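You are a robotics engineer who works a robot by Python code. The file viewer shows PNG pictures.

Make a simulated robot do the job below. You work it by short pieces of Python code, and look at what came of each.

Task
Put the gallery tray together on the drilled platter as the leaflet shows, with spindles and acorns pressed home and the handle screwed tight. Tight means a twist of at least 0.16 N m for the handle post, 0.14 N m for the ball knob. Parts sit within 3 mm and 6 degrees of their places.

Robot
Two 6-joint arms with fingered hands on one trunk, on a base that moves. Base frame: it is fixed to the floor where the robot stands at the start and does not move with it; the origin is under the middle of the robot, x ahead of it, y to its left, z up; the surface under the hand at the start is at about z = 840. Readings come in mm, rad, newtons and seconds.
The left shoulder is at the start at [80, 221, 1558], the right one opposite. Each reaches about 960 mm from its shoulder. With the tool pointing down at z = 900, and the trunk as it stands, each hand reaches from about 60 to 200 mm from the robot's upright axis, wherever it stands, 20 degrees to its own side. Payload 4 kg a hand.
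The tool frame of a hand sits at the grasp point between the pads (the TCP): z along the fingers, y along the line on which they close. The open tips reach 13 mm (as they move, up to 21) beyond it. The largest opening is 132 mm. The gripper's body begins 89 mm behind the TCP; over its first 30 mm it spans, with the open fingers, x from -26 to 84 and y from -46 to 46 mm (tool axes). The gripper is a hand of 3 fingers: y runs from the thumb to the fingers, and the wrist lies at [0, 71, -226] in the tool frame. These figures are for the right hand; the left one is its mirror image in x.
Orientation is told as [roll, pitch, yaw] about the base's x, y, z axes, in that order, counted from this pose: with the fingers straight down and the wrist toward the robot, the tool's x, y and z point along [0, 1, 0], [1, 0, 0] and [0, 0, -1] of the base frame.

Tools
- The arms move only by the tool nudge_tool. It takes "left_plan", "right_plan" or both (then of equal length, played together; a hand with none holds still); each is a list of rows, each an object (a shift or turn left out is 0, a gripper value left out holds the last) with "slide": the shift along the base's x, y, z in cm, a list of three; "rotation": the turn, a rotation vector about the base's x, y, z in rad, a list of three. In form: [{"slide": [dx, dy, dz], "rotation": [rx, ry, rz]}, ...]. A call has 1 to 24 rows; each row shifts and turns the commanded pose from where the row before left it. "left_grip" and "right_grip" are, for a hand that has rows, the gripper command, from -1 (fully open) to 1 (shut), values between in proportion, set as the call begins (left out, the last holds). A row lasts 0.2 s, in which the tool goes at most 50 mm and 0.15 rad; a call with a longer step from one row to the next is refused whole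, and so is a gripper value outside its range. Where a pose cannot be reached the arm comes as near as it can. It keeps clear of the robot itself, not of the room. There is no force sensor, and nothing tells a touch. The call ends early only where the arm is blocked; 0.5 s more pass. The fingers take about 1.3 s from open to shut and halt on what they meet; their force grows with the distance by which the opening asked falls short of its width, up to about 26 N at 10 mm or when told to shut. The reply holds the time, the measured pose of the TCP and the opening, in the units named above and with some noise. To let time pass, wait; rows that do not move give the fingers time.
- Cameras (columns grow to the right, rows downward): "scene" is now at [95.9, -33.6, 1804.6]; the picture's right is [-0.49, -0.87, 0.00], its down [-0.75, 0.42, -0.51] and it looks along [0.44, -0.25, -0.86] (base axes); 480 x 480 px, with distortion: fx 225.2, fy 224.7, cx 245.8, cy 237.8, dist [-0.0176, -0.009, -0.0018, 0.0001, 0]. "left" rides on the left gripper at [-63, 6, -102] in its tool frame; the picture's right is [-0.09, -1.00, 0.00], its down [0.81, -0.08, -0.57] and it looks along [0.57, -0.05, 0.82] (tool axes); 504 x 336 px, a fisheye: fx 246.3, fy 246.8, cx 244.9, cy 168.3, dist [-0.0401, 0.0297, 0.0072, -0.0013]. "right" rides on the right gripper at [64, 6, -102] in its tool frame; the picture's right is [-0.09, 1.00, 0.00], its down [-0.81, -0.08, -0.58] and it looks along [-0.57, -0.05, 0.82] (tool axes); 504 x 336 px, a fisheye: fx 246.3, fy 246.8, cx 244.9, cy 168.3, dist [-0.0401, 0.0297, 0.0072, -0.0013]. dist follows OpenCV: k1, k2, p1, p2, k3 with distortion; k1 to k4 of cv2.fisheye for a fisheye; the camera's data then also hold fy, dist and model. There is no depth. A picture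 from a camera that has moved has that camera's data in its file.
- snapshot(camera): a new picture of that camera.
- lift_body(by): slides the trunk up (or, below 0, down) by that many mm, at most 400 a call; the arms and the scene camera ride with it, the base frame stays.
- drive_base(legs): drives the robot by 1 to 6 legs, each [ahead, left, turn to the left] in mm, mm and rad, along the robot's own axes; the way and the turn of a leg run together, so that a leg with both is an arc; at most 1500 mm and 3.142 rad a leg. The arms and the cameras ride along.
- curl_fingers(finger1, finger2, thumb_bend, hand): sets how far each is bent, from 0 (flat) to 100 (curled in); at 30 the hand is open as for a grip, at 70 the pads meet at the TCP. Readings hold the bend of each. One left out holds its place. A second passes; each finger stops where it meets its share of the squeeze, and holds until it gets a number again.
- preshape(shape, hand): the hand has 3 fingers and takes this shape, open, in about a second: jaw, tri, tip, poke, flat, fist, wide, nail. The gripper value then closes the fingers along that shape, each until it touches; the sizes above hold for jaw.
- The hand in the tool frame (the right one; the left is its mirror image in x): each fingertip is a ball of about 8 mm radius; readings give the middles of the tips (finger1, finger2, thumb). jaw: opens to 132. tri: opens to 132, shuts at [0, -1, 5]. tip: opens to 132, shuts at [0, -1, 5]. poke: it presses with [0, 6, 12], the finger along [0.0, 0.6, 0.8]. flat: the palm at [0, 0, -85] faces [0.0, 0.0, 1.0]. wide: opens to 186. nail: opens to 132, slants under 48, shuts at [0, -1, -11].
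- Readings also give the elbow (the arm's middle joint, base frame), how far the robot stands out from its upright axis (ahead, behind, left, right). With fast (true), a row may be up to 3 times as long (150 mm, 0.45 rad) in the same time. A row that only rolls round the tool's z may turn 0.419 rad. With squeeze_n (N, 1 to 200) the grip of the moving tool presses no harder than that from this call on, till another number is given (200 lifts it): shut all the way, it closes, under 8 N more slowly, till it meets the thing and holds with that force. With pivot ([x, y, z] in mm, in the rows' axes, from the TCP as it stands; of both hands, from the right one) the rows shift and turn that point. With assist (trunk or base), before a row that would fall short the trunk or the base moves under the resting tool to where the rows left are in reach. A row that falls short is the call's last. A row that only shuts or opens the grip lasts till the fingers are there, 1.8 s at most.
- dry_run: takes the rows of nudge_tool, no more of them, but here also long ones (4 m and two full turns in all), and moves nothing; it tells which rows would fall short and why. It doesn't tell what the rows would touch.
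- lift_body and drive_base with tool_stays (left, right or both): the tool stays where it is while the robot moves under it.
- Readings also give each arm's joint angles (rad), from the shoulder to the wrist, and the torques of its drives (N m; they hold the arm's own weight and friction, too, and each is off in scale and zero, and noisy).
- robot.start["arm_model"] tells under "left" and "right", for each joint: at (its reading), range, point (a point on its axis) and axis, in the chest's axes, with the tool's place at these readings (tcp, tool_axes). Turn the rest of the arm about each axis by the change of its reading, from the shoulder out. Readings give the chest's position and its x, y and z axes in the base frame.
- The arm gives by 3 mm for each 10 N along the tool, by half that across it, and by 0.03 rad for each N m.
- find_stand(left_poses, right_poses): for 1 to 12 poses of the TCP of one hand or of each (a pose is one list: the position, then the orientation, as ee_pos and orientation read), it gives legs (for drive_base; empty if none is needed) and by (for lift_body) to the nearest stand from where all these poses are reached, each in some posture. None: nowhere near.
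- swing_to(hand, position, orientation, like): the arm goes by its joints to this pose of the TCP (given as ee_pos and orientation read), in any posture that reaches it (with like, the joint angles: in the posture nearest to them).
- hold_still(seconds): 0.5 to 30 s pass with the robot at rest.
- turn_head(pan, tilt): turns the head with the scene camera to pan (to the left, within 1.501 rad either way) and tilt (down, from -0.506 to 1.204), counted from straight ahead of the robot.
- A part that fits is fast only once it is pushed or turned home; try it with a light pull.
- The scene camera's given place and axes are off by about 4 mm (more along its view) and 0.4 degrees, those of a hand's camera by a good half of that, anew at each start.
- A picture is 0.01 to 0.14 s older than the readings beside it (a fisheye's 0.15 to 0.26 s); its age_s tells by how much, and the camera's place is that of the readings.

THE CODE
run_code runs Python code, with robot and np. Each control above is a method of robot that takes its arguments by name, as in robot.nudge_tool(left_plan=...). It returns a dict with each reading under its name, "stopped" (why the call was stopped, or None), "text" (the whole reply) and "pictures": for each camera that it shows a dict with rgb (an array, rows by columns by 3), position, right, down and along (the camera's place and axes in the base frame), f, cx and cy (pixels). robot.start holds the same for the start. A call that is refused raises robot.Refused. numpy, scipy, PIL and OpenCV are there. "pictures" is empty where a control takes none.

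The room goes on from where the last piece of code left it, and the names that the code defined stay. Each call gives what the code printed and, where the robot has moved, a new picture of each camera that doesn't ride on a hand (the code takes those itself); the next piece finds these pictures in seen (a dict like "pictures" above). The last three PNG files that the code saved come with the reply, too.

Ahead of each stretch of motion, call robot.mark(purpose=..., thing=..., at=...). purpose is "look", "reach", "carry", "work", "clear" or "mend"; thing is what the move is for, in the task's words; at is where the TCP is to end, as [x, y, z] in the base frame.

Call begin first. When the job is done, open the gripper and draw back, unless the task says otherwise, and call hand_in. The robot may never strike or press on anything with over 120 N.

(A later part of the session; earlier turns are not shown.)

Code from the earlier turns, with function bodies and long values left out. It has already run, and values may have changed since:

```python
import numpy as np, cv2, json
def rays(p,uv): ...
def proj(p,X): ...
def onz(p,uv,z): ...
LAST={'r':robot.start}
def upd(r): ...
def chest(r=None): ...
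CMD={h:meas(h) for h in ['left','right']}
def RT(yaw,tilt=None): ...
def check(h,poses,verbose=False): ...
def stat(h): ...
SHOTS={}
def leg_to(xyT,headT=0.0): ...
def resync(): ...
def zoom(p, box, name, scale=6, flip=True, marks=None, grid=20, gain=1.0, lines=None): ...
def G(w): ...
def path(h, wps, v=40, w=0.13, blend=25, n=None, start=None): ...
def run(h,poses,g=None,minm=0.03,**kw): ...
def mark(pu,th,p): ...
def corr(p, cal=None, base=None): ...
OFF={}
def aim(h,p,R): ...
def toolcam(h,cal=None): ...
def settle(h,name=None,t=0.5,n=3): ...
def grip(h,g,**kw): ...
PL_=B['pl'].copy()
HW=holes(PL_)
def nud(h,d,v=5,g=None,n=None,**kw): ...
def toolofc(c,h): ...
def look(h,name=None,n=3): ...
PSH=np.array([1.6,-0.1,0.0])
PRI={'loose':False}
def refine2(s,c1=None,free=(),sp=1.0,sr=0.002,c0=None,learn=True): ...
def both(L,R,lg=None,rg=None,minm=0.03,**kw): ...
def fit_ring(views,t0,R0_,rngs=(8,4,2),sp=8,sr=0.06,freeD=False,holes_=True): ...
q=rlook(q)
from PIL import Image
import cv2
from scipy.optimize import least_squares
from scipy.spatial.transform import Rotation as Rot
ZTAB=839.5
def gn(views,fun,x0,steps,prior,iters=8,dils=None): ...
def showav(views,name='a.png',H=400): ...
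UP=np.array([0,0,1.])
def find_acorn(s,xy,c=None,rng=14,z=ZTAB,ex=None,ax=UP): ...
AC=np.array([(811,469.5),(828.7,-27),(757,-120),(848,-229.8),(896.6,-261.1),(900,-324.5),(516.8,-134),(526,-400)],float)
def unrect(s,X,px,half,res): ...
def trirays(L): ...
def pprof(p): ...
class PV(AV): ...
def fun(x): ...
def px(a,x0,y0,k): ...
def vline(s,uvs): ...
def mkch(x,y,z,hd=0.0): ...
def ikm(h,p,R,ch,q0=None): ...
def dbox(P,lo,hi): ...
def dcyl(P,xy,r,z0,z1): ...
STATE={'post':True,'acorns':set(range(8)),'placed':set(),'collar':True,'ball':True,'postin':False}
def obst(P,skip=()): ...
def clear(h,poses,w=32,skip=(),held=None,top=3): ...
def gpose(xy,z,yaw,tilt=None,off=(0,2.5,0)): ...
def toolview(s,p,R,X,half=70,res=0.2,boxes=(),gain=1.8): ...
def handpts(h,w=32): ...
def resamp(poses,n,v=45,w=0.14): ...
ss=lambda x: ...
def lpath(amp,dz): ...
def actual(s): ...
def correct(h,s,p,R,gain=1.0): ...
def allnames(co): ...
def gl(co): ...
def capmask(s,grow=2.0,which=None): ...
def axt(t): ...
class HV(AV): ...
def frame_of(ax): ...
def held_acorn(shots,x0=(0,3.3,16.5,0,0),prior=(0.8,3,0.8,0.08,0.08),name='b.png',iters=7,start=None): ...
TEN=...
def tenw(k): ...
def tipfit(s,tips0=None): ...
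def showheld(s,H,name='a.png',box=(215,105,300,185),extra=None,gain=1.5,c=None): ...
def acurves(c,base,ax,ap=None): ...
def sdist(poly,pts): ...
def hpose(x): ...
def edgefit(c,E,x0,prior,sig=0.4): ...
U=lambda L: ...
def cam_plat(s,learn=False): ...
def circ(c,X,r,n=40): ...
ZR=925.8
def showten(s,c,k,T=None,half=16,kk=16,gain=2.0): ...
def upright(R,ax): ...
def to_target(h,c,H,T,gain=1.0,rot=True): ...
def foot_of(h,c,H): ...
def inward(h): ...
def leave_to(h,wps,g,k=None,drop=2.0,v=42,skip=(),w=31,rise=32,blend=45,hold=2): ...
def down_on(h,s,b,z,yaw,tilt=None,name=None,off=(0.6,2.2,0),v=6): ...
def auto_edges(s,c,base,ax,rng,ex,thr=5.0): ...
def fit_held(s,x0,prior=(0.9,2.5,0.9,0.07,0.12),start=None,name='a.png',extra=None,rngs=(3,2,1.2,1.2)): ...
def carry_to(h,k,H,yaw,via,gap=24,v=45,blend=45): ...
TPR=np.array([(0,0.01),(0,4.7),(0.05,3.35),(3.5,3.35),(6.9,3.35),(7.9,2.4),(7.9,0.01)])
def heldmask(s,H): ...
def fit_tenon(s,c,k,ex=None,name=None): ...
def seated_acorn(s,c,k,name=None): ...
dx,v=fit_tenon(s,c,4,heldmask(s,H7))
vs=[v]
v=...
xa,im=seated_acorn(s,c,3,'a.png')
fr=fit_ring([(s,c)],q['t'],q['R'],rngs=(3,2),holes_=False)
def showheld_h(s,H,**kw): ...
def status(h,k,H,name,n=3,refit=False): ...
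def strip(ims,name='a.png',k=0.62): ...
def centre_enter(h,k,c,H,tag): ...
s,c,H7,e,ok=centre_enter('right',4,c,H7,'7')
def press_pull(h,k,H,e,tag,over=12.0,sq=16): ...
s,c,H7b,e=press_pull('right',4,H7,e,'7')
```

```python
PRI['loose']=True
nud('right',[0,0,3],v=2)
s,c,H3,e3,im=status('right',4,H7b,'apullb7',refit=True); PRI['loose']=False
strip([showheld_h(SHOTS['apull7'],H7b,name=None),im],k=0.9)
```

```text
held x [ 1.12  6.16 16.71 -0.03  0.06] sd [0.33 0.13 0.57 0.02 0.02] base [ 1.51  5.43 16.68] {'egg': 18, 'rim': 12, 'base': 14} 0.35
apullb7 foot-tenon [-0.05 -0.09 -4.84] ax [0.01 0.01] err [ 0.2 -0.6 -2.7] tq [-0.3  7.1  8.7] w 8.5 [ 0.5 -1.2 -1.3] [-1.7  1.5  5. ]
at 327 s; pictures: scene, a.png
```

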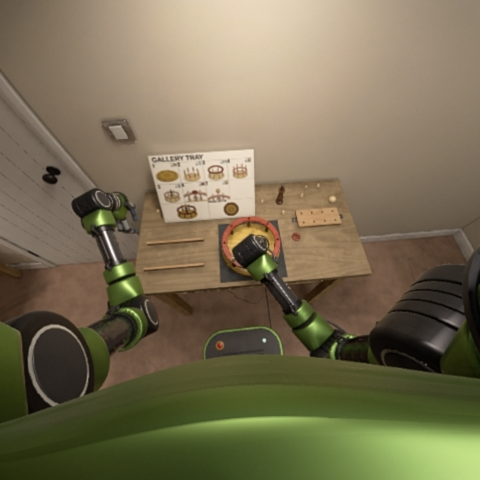

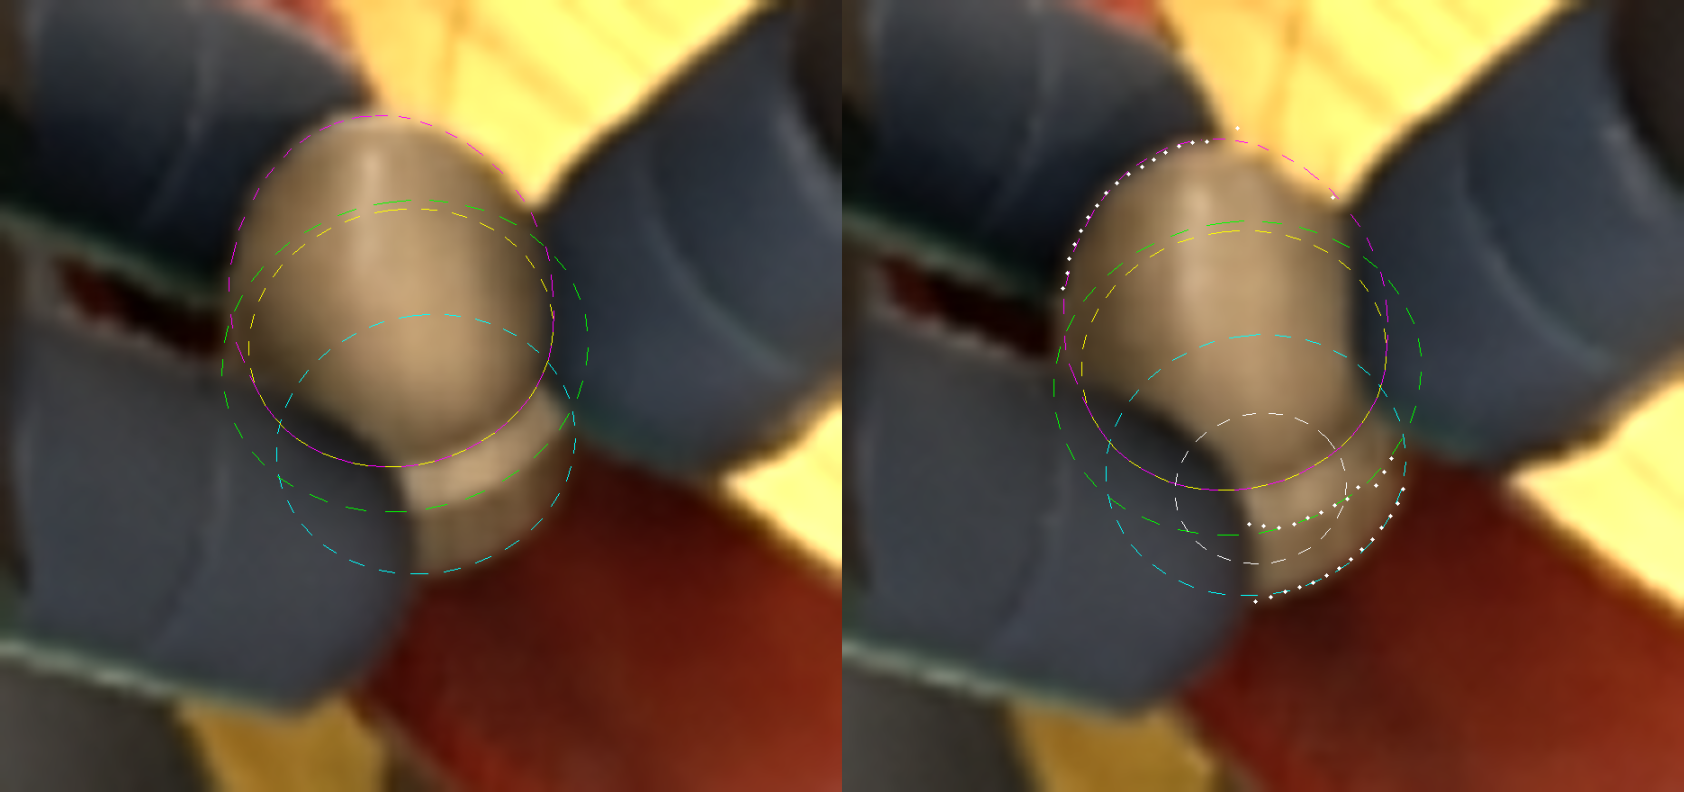

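```python
STATE['placed'].add(4)
def reach_acorn(h,i,yaw,via,tilt=None,w=31,rise=32,z=884,minc=6,drop=1.5,blend=22,v=45,go_=True):
    off=np.array([0.4,3.2,0])*([1,1,1] if h=='right' else [-1,1,1])
    pre=aim(h,*gpose(AC[i],z,yaw,tilt,off=off))
    rp=leave_to(h,via(pre)+[pre],G(w),rise=rise,blend=blend,v=v,drop=drop)
    cl=clear(h,rp[4:],w=w,top=4); m=check(h,rp)[0]; print(len(rp),m,cl,np.round(rp[2][0]-rp[0][0],1),np.round(rp[3][0]-rp[0][0],1))
    if not go_ or cl[0][1]<minc or m<0.1: print('NOT MOVED'); return None,None
    mark('clear','acorn',rp[3][0]); mark('reach','acorn',pre[0])
    run(h,rp,g=G(w),squeeze_n=200)
    s=settle(h,'apre%d'%i); stat(h)
    b,vv,sc_=find_acorn(s,AC[i],rng=7); print('acorn at',np.round(b,1),round(float(sc_),2)); pa,Ra=actual(s)
    showheld_h(s,dict(base=Ra.T@(b-pa),ax=Ra.T@UP),name=None)
    zoom(s,(0,0,504,336),'a.png',scale=2.5 if False else 3,lines=list(acurves(corr(s),b,UP).values())[1:2])
    return s,b
p,R=CMD['right']
s,b=reach_acorn('right',2,2.1,lambda pre:[(np.array([p[0]+45,p[1]-25,990]),RT(2.5)),(np.r_[pre[0][:2]+[-25,5],985],pre[1]),(pre[0]+[0,0,35],pre[1])])
```

```text
15 0.396 [('A2', 12.4, 10), ('t4', 28.1, 0), ('post', 31.6, 10), ('rack', 38.4, 10)] [ 0.  -0.   8.2] [ 7.1 -3.9 30.4]
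right t 331.0 pos [ 761.99 -124.41  882.2 ] err [ 1.54 -2.55 -3.05] [ 7. -1.  3.] w 31.3 q [-0.05  0.54  0.    0.89 -0.67 -1.15 -1.84] chest 1499.7
acorn at [ 757.4 -120.6  839.5] 0.74
at 331 s; pictures: scene, a.png
```

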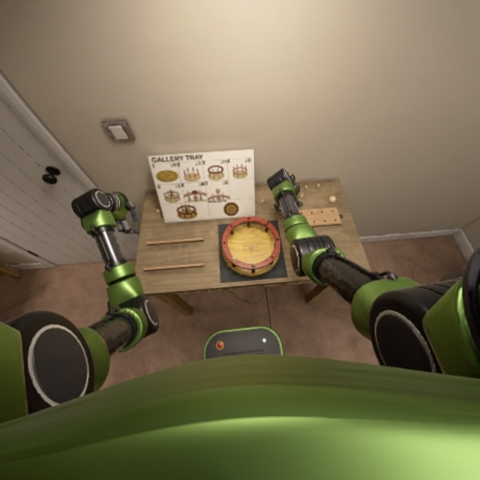

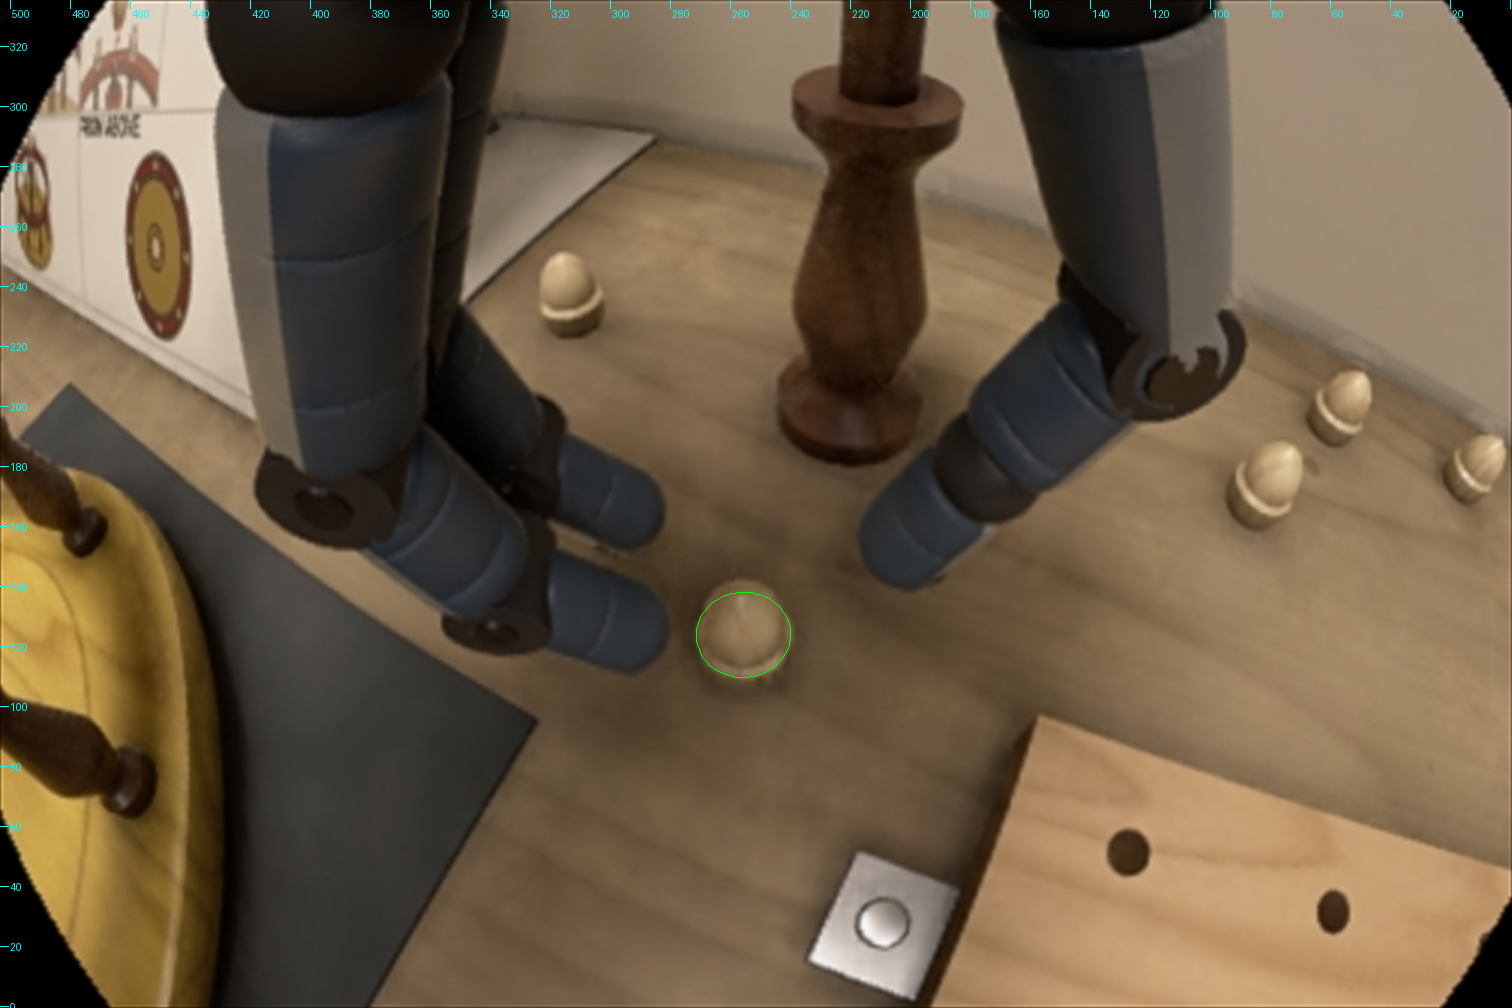

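```python
for i in (1,3,4,5):
    try:
        b_,vv,sc_=find_acorn(s,AC[i],rng=6); print(i,np.round(b_[:2]-AC[i],1),round(float(sc_),2))
    except Exception as ex_: print(i,ex_)
def grip_acorn(h,i,s,b,yaw,tilt=None,z=855.6):
    s,b2,it=down_on(h,s,b,z,yaw,tilt,name='aat%d'%i,off=(0.4,3.2,0))
    pa,Ra=actual(s); H0=dict(base=Ra.T@(b2-pa),ax=Ra.T@UP); im0=showheld_h(s,H0,name=None)
    d=np.array([it[0]-0.3*(1 if h=='right' else -1),it[1]-3.2,0]); dz=z-pa[2]
    if abs(d[0])>1.3 or abs(d[1])>2.2 or abs(dz)>1.4:
        dw=Ra@d*0.75; dw[2]=0.75*dz if abs(dz)>1 else 0; nud(h,dw,v=3); print('nudged',np.round(dw,1))
        H0['base']=H0['base']-Ra.T@dw
    grip(h,1,squeeze_n=7.5)
    s=settle(h,'agrip%d'%i); print('w',s['w'],np.round(s['tips'],1).tolist())
    a_=H0['ax']; H=fit_held(s,(0.1,4.3,H0['base'][2]+0.3,a_[0],a_[1]+0.04),name=None,rngs=(4,3,2,1.2,1.2))
    strip([im0,H['im']]); STATE['acorns'].discard(i)
    good=7<s['w']<12.5 and abs(H['x'][0])<1.6 and H['n'].get('egg',0)>10
    print('good',good); return s,H,good
def hover(h,k,H,rp,hov,tag):
    mark('carry','acorn',hov[0]); run(h,rp)
    s=settle(h,'ahov'+tag,n=4); c=refine2(s,learn=True); print(c['info'][:2],PSH)
    H=fit_held(s,H['x'],prior=(0.7,1.5,0.7,0.05,0.08),name=None,extra=[circ(c,np.r_[TEN[k][:2],ZR],4.7),circ(c,TEN[k],2.4)])
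    dx,v=fit_tenon(s,c,k,heldmask(s,H),name='c.png'); print('tenon',k,np.round(dx,2))
    strip([H['im'],cv2.resize(showten(s,c,k),(880,880))],'b.png')
    return s,c,H,dx
s,H,good=grip_acorn('right',2,s,b,2.1)
if good:
    p,R=CMD['right']
    rp,hov,cl,m=carry_to('right',5,H,2.35,lambda hv:[(p+[-3,0,40],R),(np.array([690,-100,hv[0][2]+6]),RT(2.15))],blend=35)
    if cl[0][1]>8 and m>0.1:
        s,c,H,dx=hover('right',5,H,rp,hov,'2')
        for k in (3,4): print(k,np.round(seated_acorn(s,c,k)[0],2))
```

```text
1 [ 1.8 -0.3] 0.96
3 [0.3 0.1] 0.94
4 [ 0.3 -0.1] 0.92
5 [1.1 0.3] 0.88
acorn [ 758.3 -120.7  839.5] 0.74 in tool at h12 [ 0.62 -0.15  5.9 ] z 857.4 857.1
nudged [ 1.1 -2.3 -1.4]
w 9.1 [[11.8, 10.6, 4.6], [-12.0, 10.1, 5.6], [-0.3, -14.3, 3.5]]
held x [ 0.93  1.74 16.66  0.    0.05] sd [0.33 0.11 0.56 0.02 0.03] base [ 0.91  1.19 16.65] {'egg': 30, 'rim': 15, 'base': 11} 0.26
good True
11 0.394 [('t5', 25.6, 10), ('t6', 29.1, 7), ('rack', 30.9, 0)]
(array([ 0.26, -0.79, -0.56]), array([-1.4,  0.1,  0.4])) [ 2.92 -0.12  0.  ]
held x [ 1.05  1.88 16.68 -0.    0.06] sd [0.29 0.1  0.47 0.02 0.02] base [ 1.1   1.17 16.66] {'egg': 31, 'rim': 13, 'base': 15} 0.29
tenon 5 [-1.46  1.43]
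3 [0. 0. 0. 0. 0.]
4 [ 0.41 -0.18  1.91  0.12 -0.04]
at 340 s; pictures: scene, a.png, c.png, b.png
```

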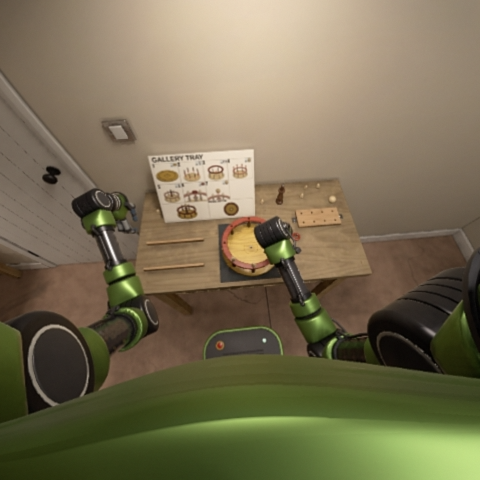

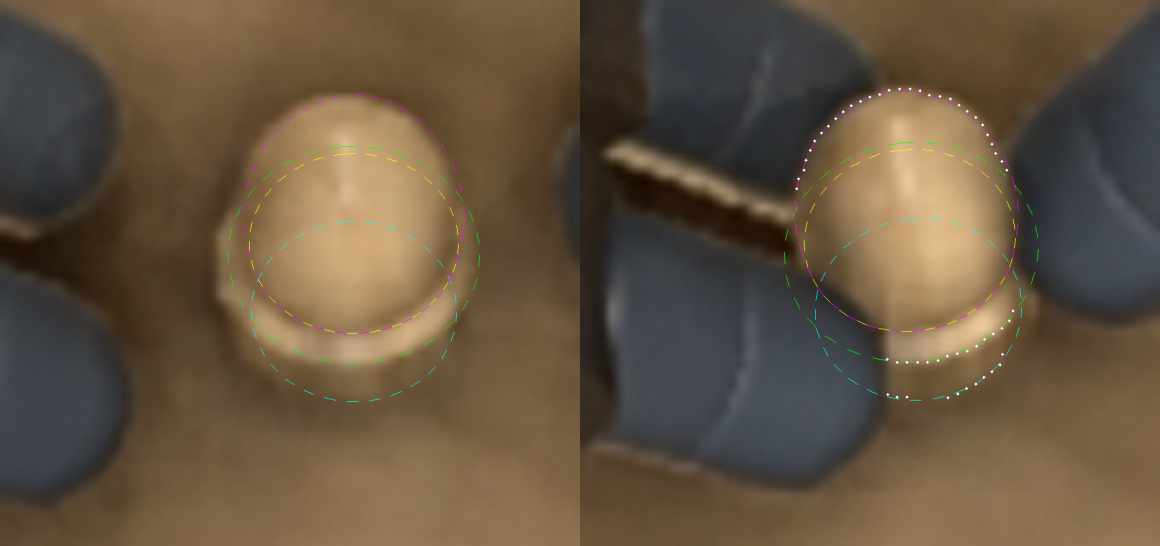

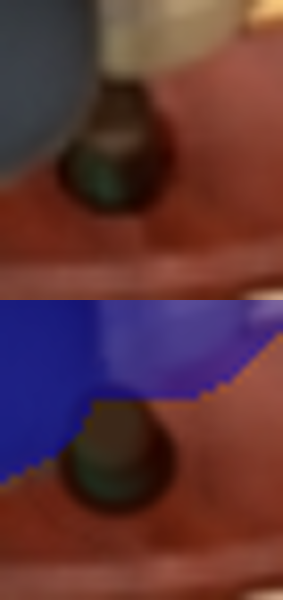

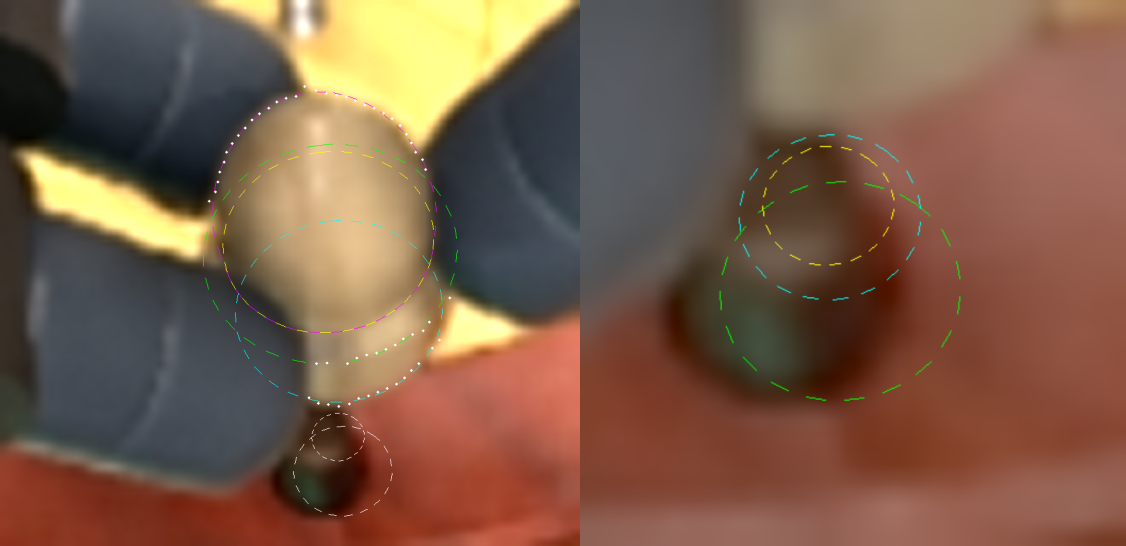

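```python
TEN[5,:2]+=dx
def ring_survey(s,c,skip=()):
    out={}
    ex=None
    for k in range(8):
        if k in STATE['placed'] or k in skip: continue
        uv=proj(c,np.array([TEN[k]]))[0]
        if not (25<uv[0]<480 and 15<uv[1]<320): continue
        im=s['rgb'][int(uv[1])-6:int(uv[1])+7,int(uv[0])-8:int(uv[0])+9].astype(float)
        if (im[...,0]-im[...,2]<8).mean()>0.1: continue
        try:
            d_,v=fit_tenon(s,c,k); out[k]=np.round(TEN[k,:2]+d_-np.array(HW[k])[:2],1)
        except Exception as e: pass
    fr=fit_ring([(s,c)],q['t'],q['R'],rngs=(4,2),holes_=False)
    print('ring centre off',np.round(fr['t']-np.array(PL_[:3]),1),'tenons off',out)
    return out,fr
print('tenon5 off nominal',np.round(TEN[5,:2]-np.array(HW[5])[:2],1)); ring_survey(s,c,skip=(5,))
s,c,H,e,ok=centre_enter('right',5,c,H,'2')
```

```text
tenon5 off nominal [-1.2  2.1]
ring centre off [ 0.4  1.  65.6] tenons off {0: array([1. , 0.1]), 1: array([ 0.5, -0.2]), 2: array([1. , 0.3]), 6: array([-1. ,  1.2])}
held x [ 1.07  1.87 16.71 -0.    0.07] sd [0.23 0.09 0.37 0.01 0.02] base [ 1.13  0.99 16.68] {'egg': 30, 'rim': 12, 'base': 16} 0.24
acen2 foot-tenon [-0.89 -0.18  2.58] ax [-0.01  0.01] err [ 0.7 -1.4 -1.4] tq [-0.   6.   6.6] w 9.2 [-0.1 -0.7 -1. ] [-1.7  0.7  1.1]
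held x [ 0.99  1.73 16.75  0.02  0.09] sd [0.23 0.09 0.37 0.01 0.02] base [ 0.71  0.69 16.7 ] {'egg': 30, 'rim': 13, 'base': 16} 0.22
ain2 foot-tenon [-0.69  0.07 -5.06] ax [-0.04  0.  ] err [-2.8 -0.9 -1.3] tq [-0.2  5.7  7. ] w 9.5 [-0.7 -0.8  0.1] [-1.1 -0.   1.3]
entered True
at 343 s; pictures: scene, a.png
```

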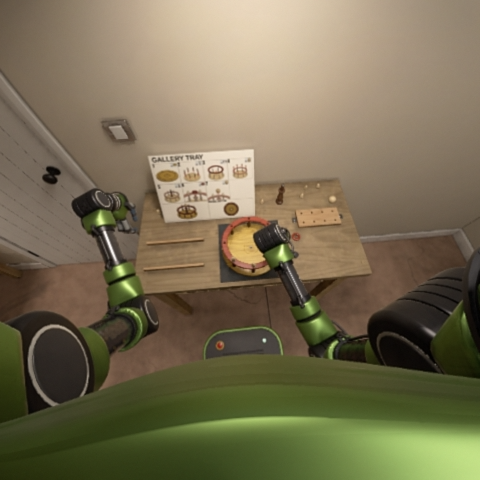

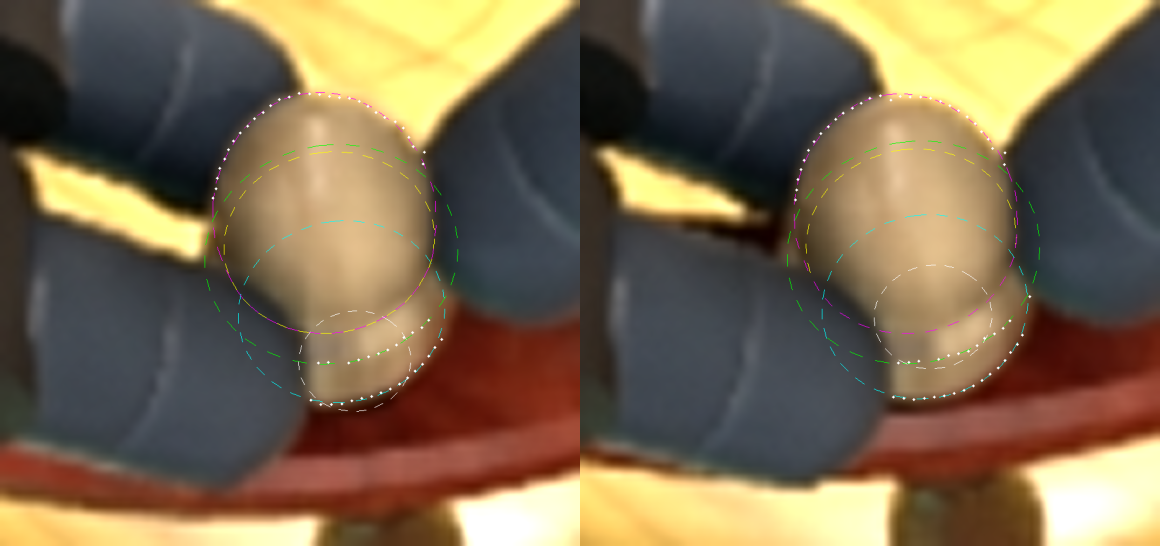

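```python
def press_pull(h,k,H,e,tag,over=11.5,sq=16,pull=5.5):
    N,R=CMD[h]; N=N.copy(); off=TEN[k,:2]+e[:2]-np.array(HW[k])[:2]; cor=-0.7*off
    if np.linalg.norm(cor)>1.8: cor*=1.8/np.linalg.norm(cor)
    N[:2]+=cor; seat=-8.4-e[2]; ty=R[:,1]*[1,1,0]
    S0=N+[0,0,seat]; tgt=S0+inward(h)*0.25*over-1.0*ty+[0,0,-over]; mark('work','acorn',S0)
    run(h,[((CMD[h][0]+S0)/2,R),(S0,R)]+[(S0+(tgt-S0)*t,R) for t in (0.25,0.5,0.75,1.0)],g=1,squeeze_n=sq)
    s=settle(h,'apb'+tag); c=refine2(s,learn=False); zerr=(s['tp']-CMD[h][0])[2]
    H2=fit_held(s,H['x'],prior=(1,2.5,1.5,0.04,0.06),name=None,rngs=(4,3,2,1.2),extra=[circ(c,np.r_[TEN[k][:2],ZR],4.7)]); f2,a2=foot_of(h,c,H2)
    print('press zerr',round(zerr,1),'tq',np.round(s['tq'][:3],1),'foot-tenon',np.round(f2-TEN[k],1),'hand z',round(toolofc(c,h)[0][2],1))
    PRI['loose']=True
    nud(h,S0+[0,0,pull]-CMD[h][0],v=4)
    s=settle(h,'apull'+tag); c=refine2(s,learn=False); PRI['loose']=False
    x0=H['x'].copy(); x0[2]+=1.5; x0[1]+=0.7
    H3=fit_held(s,x0,prior=(0.5,2.5,2.5,0.04,0.06),name=None,rngs=(4,3,2,1.2),extra=[circ(c,np.r_[TEN[k][:2],ZR],4.7)]); f3,a3=foot_of(h,c,H3)
    print('pull zerr',round((s['tp']-CMD[h][0])[2],1),'tq',np.round(s['tq'][:3],1),'foot-tenon',np.round(f3-TEN[k],1),'hand z',round(toolofc(c,h)[0][2],1),'platter tilt',np.round(c['info'][1],1))
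    strip([H['im'],H2['im'],H3['im']])
    return s,c,H3,f3-TEN[k]
s,c,H3,e3=press_pull('right',5,H,e,'2')
```

```text
held x [ 8.42  3.42  4.45 -0.03  0.04] sd [0.45 0.14 0.74 0.02 0.03] base [8.75 2.92 4.43] {'egg': 26, 'rim': 15, 'base': 9} 0.5
press zerr 9.1 tq [-0.8 -4.1 -1.6] foot-tenon [-6.3 -6.9  2.4] hand z 940.5
held x [ 1.22  2.64 19.35  0.01  0.11] sd [0.43 0.11 0.72 0.02 0.02] base [ 1.13  1.31 19.27] {'egg': 27, 'rim': 5, 'base': 14} 0.29
pull zerr -1.3 tq [-1.   7.7  8.1] foot-tenon [ 0.2 -1.5 -6. ] hand z 946.9 platter tilt [-4.2 -0.4  5.8]
at 348 s; pictures: scene, a.png
```

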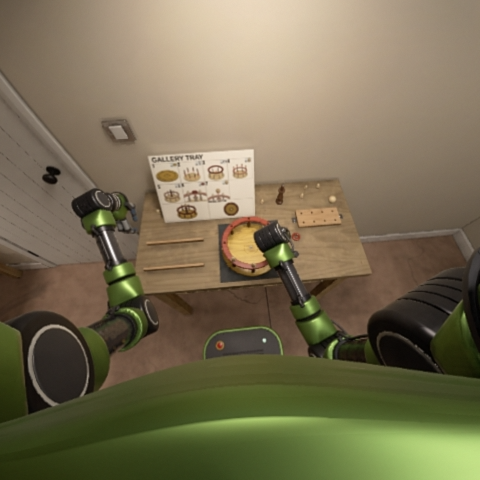

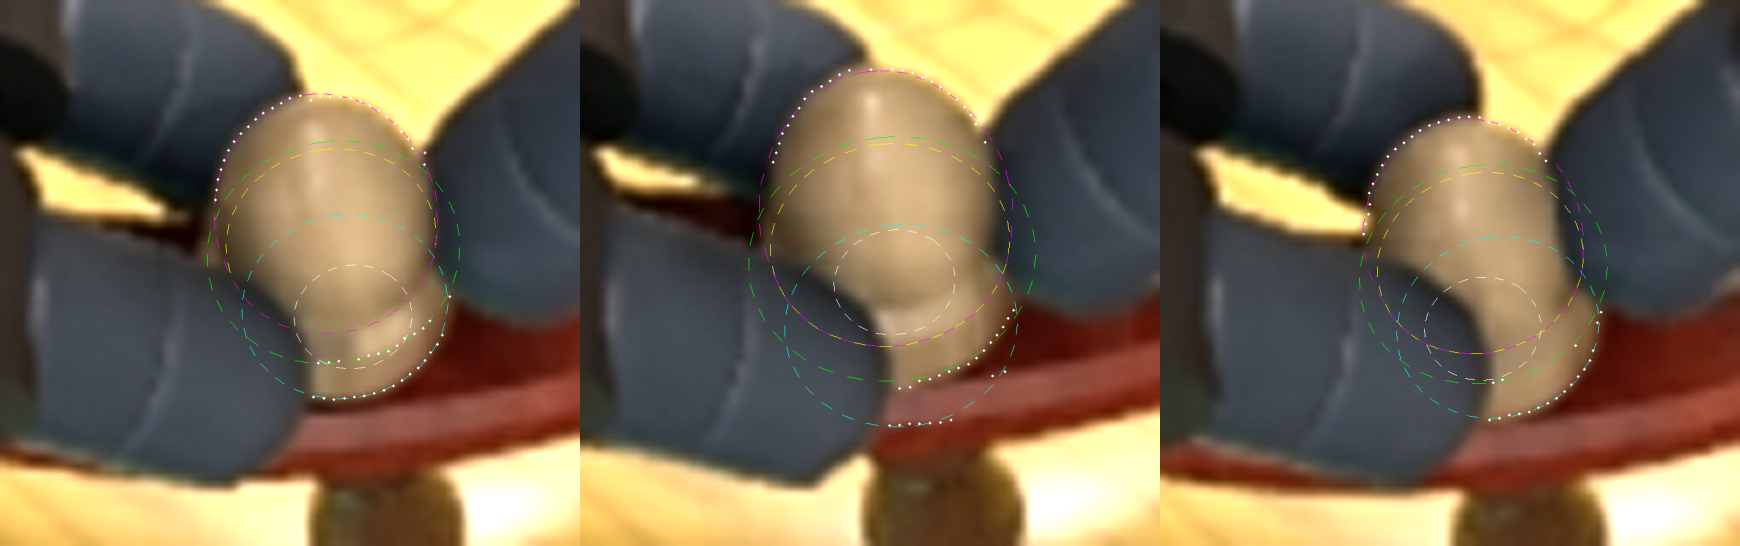

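```python
STATE['placed'].add(5)
AC[1]+=[1.0,-0.1]; AC[5]+=[0.6,0.2]
def yawrange(h,p,ch,y0,q0,mm=0.08):
    out=[]
    for sg in (-1,1):
        y=y0; qq=q0
        while abs(y-y0)<6:
            m,q2=ikm(h,p,RT(y+sg*0.1),ch,qq)
            if m<mm: break
            y+=sg*0.1; qq=q2
        out.append(round(y,1))
    return out
qr=np.array([-0.3,0.1,0,1.6,-0.5,-1.3,-2.2])
for X,Y,Z in [(85,123,1500),(85,123,1585),(215,110,1470),(215,110,1585),(235,110,1500),(235,110,1585),(150,110,1585),(150,270,1585)]:
    ch=mkch(X,Y,Z)
    print(X,Y,Z,'post',yawrange('right',[582,51,946],ch,2.5,qr),'belly',yawrange('right',[582,51,900],ch,2.5,qr),'ball',yawrange('right',[582,51,1003],ch,2.5,qr))
ch=mkch(235,110,1500); out=[]
for nm,p_,R_ in [('A1',[828.7,-27,855],RT(2.88,[0.04,-0.05,0])),('A3',[848,-230,855],RT(1.75)),('A4',[896.6,-261,855],RT(1.8,[0,-0.06,0])),('A5',[900,-324.5,855],RT(1.8,[0,-0.06,0])),('h0',[690,51,975],RT(2.6)),('h1',[658,127,975],RT(2.8)),('h6',[582,-57,975],RT(2.3)),('h7',[658,-25,975],RT(2.3)),('collar',[612,-158,855],RT(2.2)),('post',[830,-115,930],RT(2.3))]:
    out.append('%s %.2f'%(nm,ikm('right',p_,R_,ch)[0]))
for nm,p_,R_ in [('A0',[811,469.5,855],RT(3.12,[-0.06,0,0])),('h2',[582,159,975],RT(2.0))]:
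    out.append('%s %.2f'%(nm,ikm('left',p_,R_,ch,np.array([0.1,0.4,0,0.9,0.5,-0.6,2.6]))[0]))
print(out)
```

```text
85 123 1500 post [1.8, 3.3] belly [1.6, 3.3] ball [2.0, 3.2]
85 123 1585 post [1.4, 3.3] belly [0.7, 3.3] ball [1.7, 3.3]
215 110 1470 post [2.2, 3.4] belly [2.0, 3.4] ball [2.4, 3.4]
215 110 1585 post [1.7, 3.5] belly [1.5, 3.5] ball [2.0, 3.4]
235 110 1500 post [2.1, 3.5] belly [1.9, 3.5] ball [2.3, 3.5]
235 110 1585 post [1.8, 3.5] belly [1.5, 3.5] ball [2.0, 3.5]
150 110 1585 post [1.6, 3.4] belly [1.3, 3.4] ball [1.8, 3.4]
150 270 1585 post [1.2, 3.0] belly [0.9, 3.0] ball [1.5, 2.9]
['A1 0.51', 'A3 0.75', 'A4 0.62', 'A5 0.41', 'h0 0.46', 'h1 0.47', 'h6 0.35', 'h7 0.36', 'collar 0.72', 'post 0.71', 'A0 0.35', 'h2 0.39']
at 348 s; pictures: none, as the robot has not moved
```

```python
p,R=CMD['right']
wp=(np.array([625,-215,990.]),RT(1.85))
rp=leave_to('right',[(np.array([p[0]+25,p[1]-45,988]),RT(2.25)),wp],G(28),rise=30,blend=18,v=42,drop=2.0)
print(len(rp),check('right',rp)[0],clear('right',rp[4:],w=28,top=3),np.round(rp[3][0]-rp[0][0],1))
leg=leg_to((235,112)); print(leg,LAST['r']['robot x, y, heading'])
dT=np.array([150,-11,0.])
for h,(pp,RR) in (('right',wp),('left',CMD['left'])):
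    print(h,clear(h,[(pp+dT*t+[0,dy,0],RR) for t in np.linspace(0,1.05,8) for dy in (-10,10)],w=31,top=2))
```

```text
11 0.405 [('t5', 23.4, 0), ('ring', 47.3, 0), ('t6', 52.5, 1)] [ 3.3 -5.9 28.9]
[149.60561882290196, -12.257085847907174, -0.013999999999999901] [138.6, 57.0, -0.561]
right [('post', 69.4, 15), ('ring', 118.4, 1)]
left [('leaflet', 28.4, 14), ('wall', 64.5, 14)]
at 348 s; pictures: none, as the robot has not moved
```

```python
mark('clear','acorn',wp[0])
run('right',rp,g=G(28),squeeze_n=200)
mark('reach','acorn',wp[0]+dT)
r=robot.drive_base(legs=[[149.6,-12.0,0.0]]); upd(r); print(r['stopped'],r['robot x, y, heading'],r['stands out'])
r=robot.hold_still(seconds=0.5); upd(r)
resync(); print(chest()); stat('right'); stat('left'); print(OFF)
sL=look('left','lw0'); zoom(sL,(0,0,504,336),'a.png',scale=3)
b0_,vv,sc_=find_acorn(sL,AC[0],rng=8); print(b0_,sc_)
sR=look('right','rw0'); zoom(sR,(0,0,504,336),'b.png',scale=3)
for i in (3,4,5):
    b_,vv,sc_=find_acorn(sR,AC[i],rng=8); print(i,np.round(b_[:2]-AC[i],1),round(float(sc_),2))
```

```text
None [254.3, -33.9, -0.559] [648.0, 290.0, 462.0, 412.0]
(array([ 237.57,  113.32, 1500.5 ]), array([[ 1.  , -0.01,  0.  ],
       [ 0.01,  1.  ,  0.  ],
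       [-0.  , -0.  ,  1.  ]]))
right t 353.4 pos [ 772.13 -227.94  991.1 ] err [0. 0. 0.] [0. 0. 0.] w 30.5 q [ 0.13  0.18  0.    1.74 -0.63 -1.59 -2.09] chest 1500.5
left t 353.4 pos [811.91 493.62 999.1 ] err [0. 0. 0.] [0. 0. 0.] w 31.0 q [ 0.36  0.23  0.    1.69  0.31 -1.29  2.67] chest 1500.5
{'right': (array([-1.43, -0.46, -0.85]), array([-0.,  0., -0.])), 'left': (array([0.05, 2.6 , 1.05]), array([-0.,  0.,  0.]))}
[816.88 468.37 839.5 ] 0.87412035
3 [ 1.4 -1. ] 0.87
4 [5.2 2.1] 0.4
5 [-0.9 -2.4] 0.6
at 353 s; pictures: scene, a.png, b.png
```

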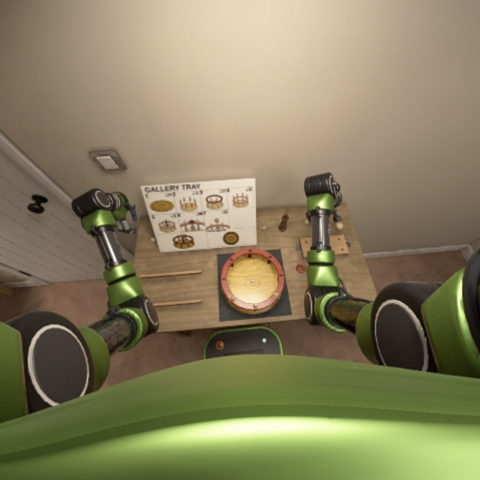

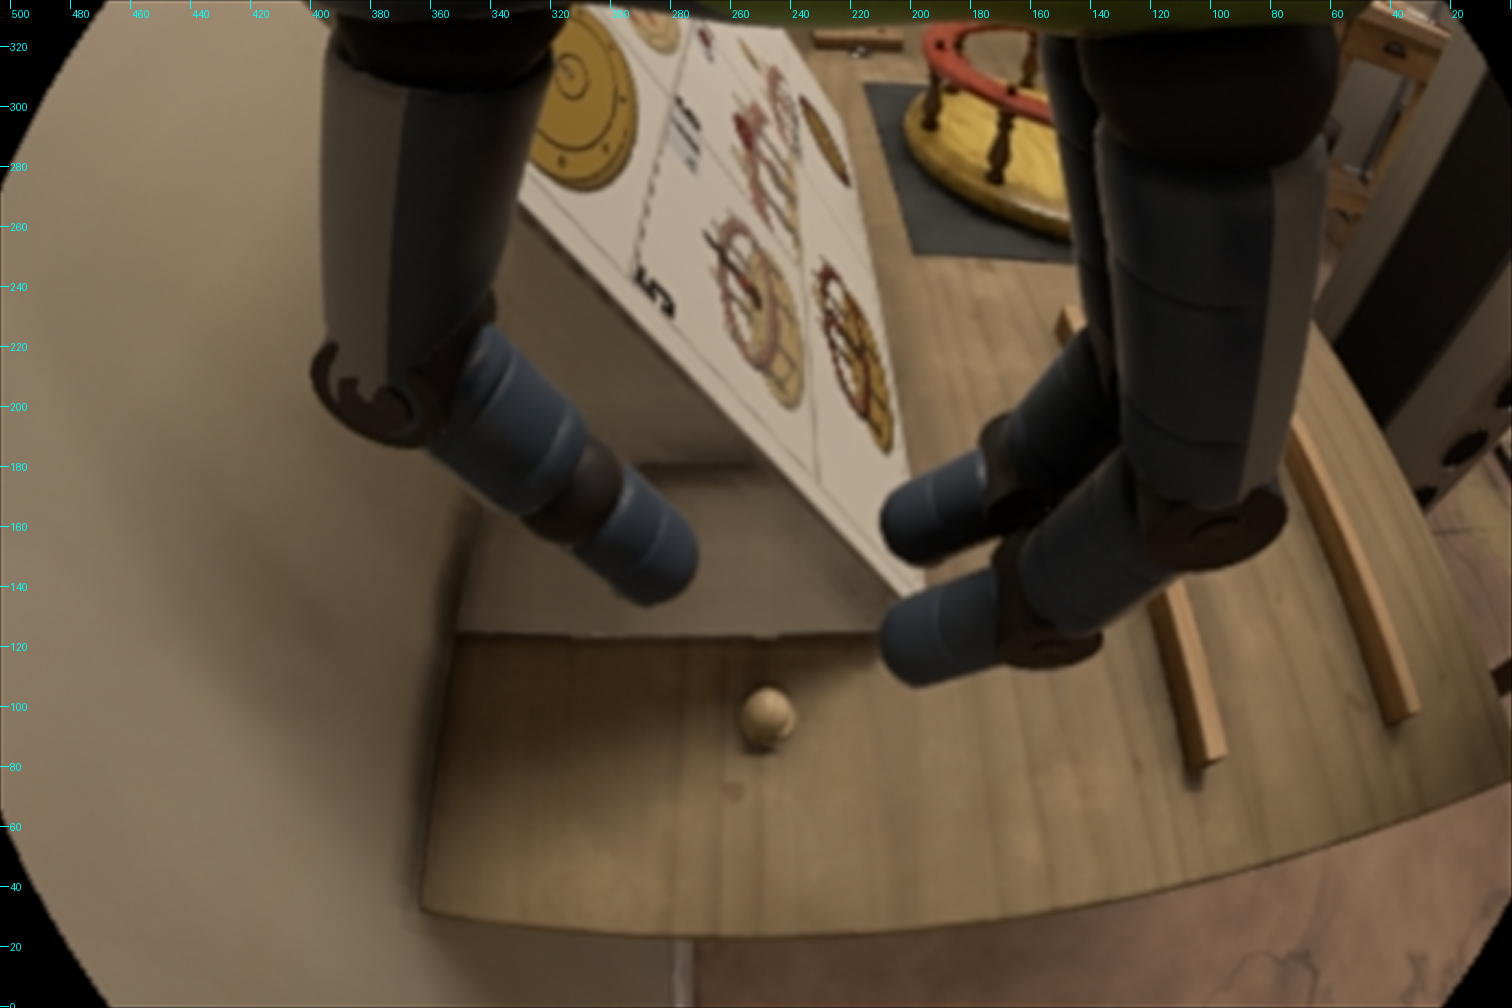

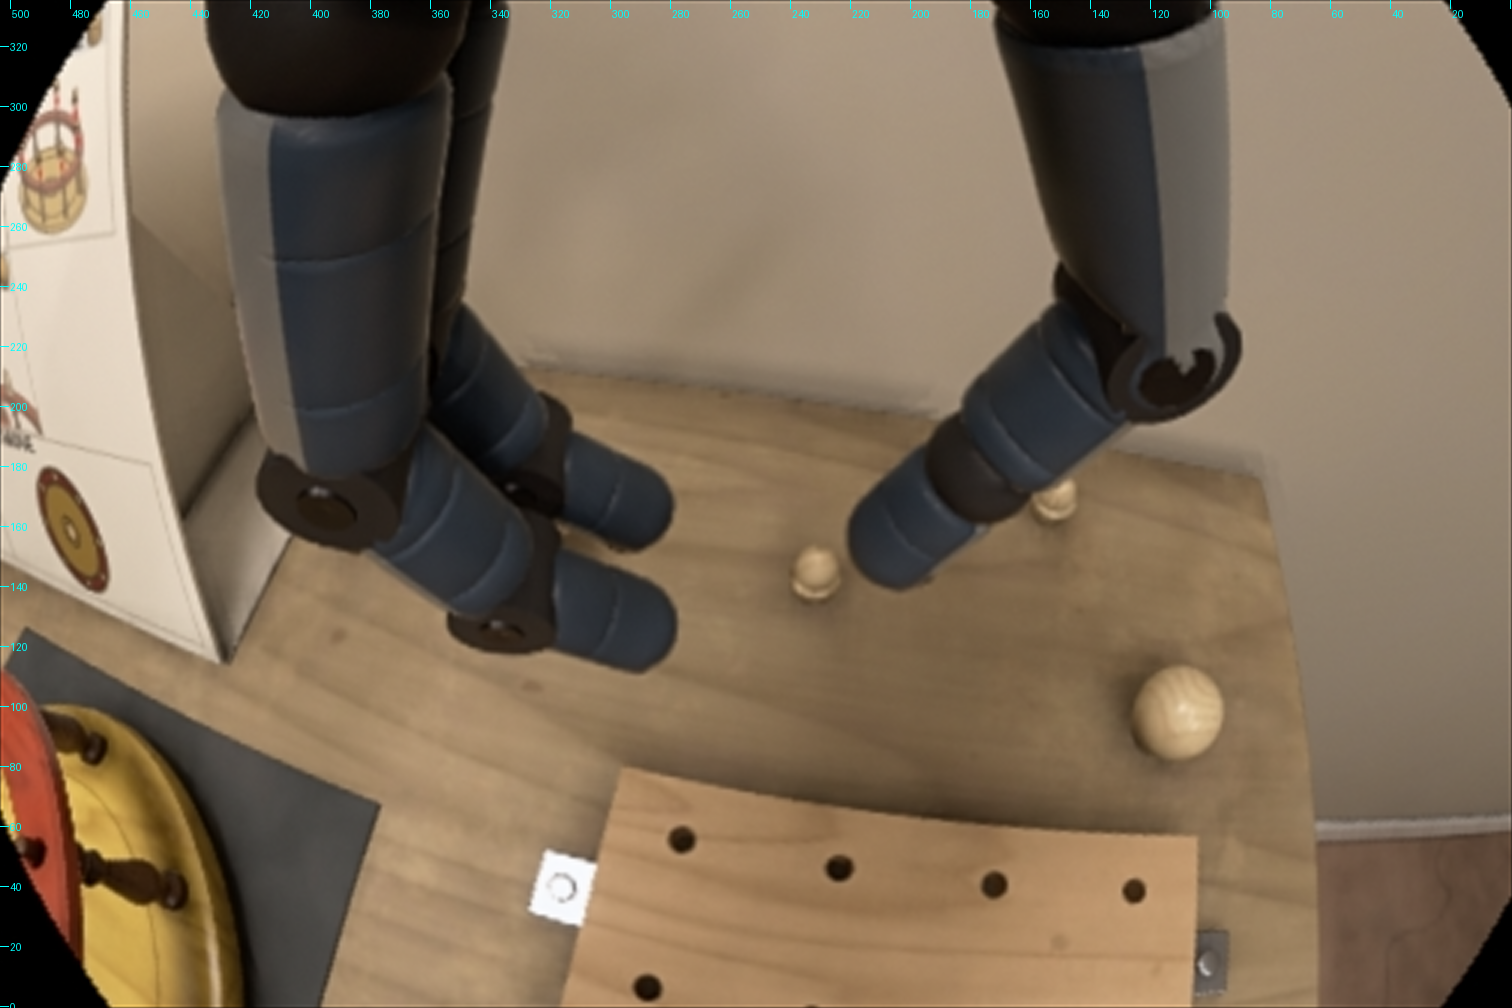

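```python
AC[0]=b0_[:2]
def ony(c,uv,y):
    D=np.array(rays(c,uv)); return c['position']+D*((y-c['position'][1])/D[:,1])[:,None]
U3=lambda L:np.array([[503.5-u/3,335.5-v/3] for u,v in L])
cL=corr(sL); cR_=corr(sR)
print('left edge',ony(cL,U3([(520,205),(700,385),(900,590)]),433)); print('foot edge',onz(cL,U3([(460,632),(870,633)]),ZTAB))
print('right edge',ony(cR_,U3([(128,30),(140,330),(185,520),(226,660)]),15)); print(onz(cR_,U3([(227,662)]),ZTAB))
print('model z at x', [round(ZTAB+(x_-756)*260.5/148) for x_ in (780,800,820,840,860)])
for y in (3.0,3.1,3.2,3.3):
    print(y,[ (clear('left',[gpose(AC[0],z_,y,t,off=(-0.4,3.2,0)) for z_ in (855,870,885,910,940,970)],skip=('A0',),top=1),round(ikm('left',[817,468,855],RT(y,t),chest(),np.array(LAST['r']['left_joint angles']))[0],2)) for t in ([0,0,0],[-0.06,0,0])])
```

```text
left edge [[ 861.6   433.   1031.02]
 [ 830.62  433.    978.78]
 [ 770.17  433.    876.39]]
foot edge [[945.02 431.89 839.5 ]
 [776.72 432.12 839.5 ]]
right edge [[ 882.31   15.   1064.26]
 [ 827.2    15.    971.44]
 [ 791.26   15.    901.29]
 [ 756.02   15.    841.82]]
[[755.76  16.21 839.5 ]]
model z at x [882, 917, 952, 987, 1023]
3.0 [([('leaflet', 2.4, 2)], np.float64(0.47)), ([('leaflet', 8.1, 3)], np.float64(0.5))]
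3.1 [([('leaflet', 6.3, 2)], np.float64(0.32)), ([('leaflet', 12.2, 3)], np.float64(0.36))]
3.2 [([('leaflet', 8.2, 0)], np.float64(0.17)), ([('leaflet', 12.1, 0)], np.float64(0.21))]
3.3 [([('leaflet', 6.3, 0)], np.float64(0.02)), ([('leaflet', 8.0, 0)], np.float64(0.06))]
at 353 s; pictures: none, as the robot has not moved
```

```python
AC[3]+=[0.7,-0.5]
TL=[-0.06,0,0]
preL=aim('left',*gpose(AC[0],884,3.13,TL,off=(-0.4,3.2,0)))
preR=aim('right',*gpose(AC[3],884,1.72,None,off=(0.4,3.2,0)))
lp=path('left',[(preL[0]+[0,4,55],preL[1]),preL],v=22,n=7)
rp=path('right',[(preR[0]+[-12,0,50],preR[1]),preR],v=25,n=7)
print(clear('left',lp,w=31,top=2),clear('right',rp,w=30,top=3),check('left',lp)[0],check('right',rp)[0])
mark('reach','acorn',preL[0])
both(lp,rp,lg=G(31),rg=G(30))
sL=settle('left','apre0'); stat('left'); sR=look('right','apre3'); stat('right')
bL,vv,sc_=find_acorn(sL,AC[0],rng=6); print(bL,sc_)
bR,vv,sc_=find_acorn(sR,AC[3],rng=6); print(bR,sc_)
zoom(sL,(0,0,504,336),'a.png',scale=3,gain=1.5,lines=list(acurves(corr(sL),bL,UP).values())[1:2])
zoom(sR,(0,0,504,336),'b.png',scale=3,lines=list(acurves(corr(sR),bR,UP).values())[1:2])
```

```text
[('A0', 11.0, 6), ('leaflet', 17.0, 6)] [('A3', 10.7, 6), ('A4', 30.6, 6), ('post', 37.1, 5)] 0.246 0.424
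left t 355.8 pos [820.31 469.99 884.4 ] err [ 0.25 -1.53  1.62] [-5. -3. -1.] w 31.0 q [ 0.32  0.21  0.    1.38  0.33 -0.95  2.71] chest 1500.5
right t 355.8 pos [ 849.   -231.63  882.5 ] err [ 1.12  2.18 -0.46] [1. 3. 3.] w 31.8 q [ 0.12  0.41  0.    1.09 -0.69 -1.35 -1.73] chest 1500.5
[817.1 470.5 839.5] 0.82890105
[ 848.62 -229.98  839.5 ] 0.7586066
at 356 s; pictures: scene, a.png, b.png
```

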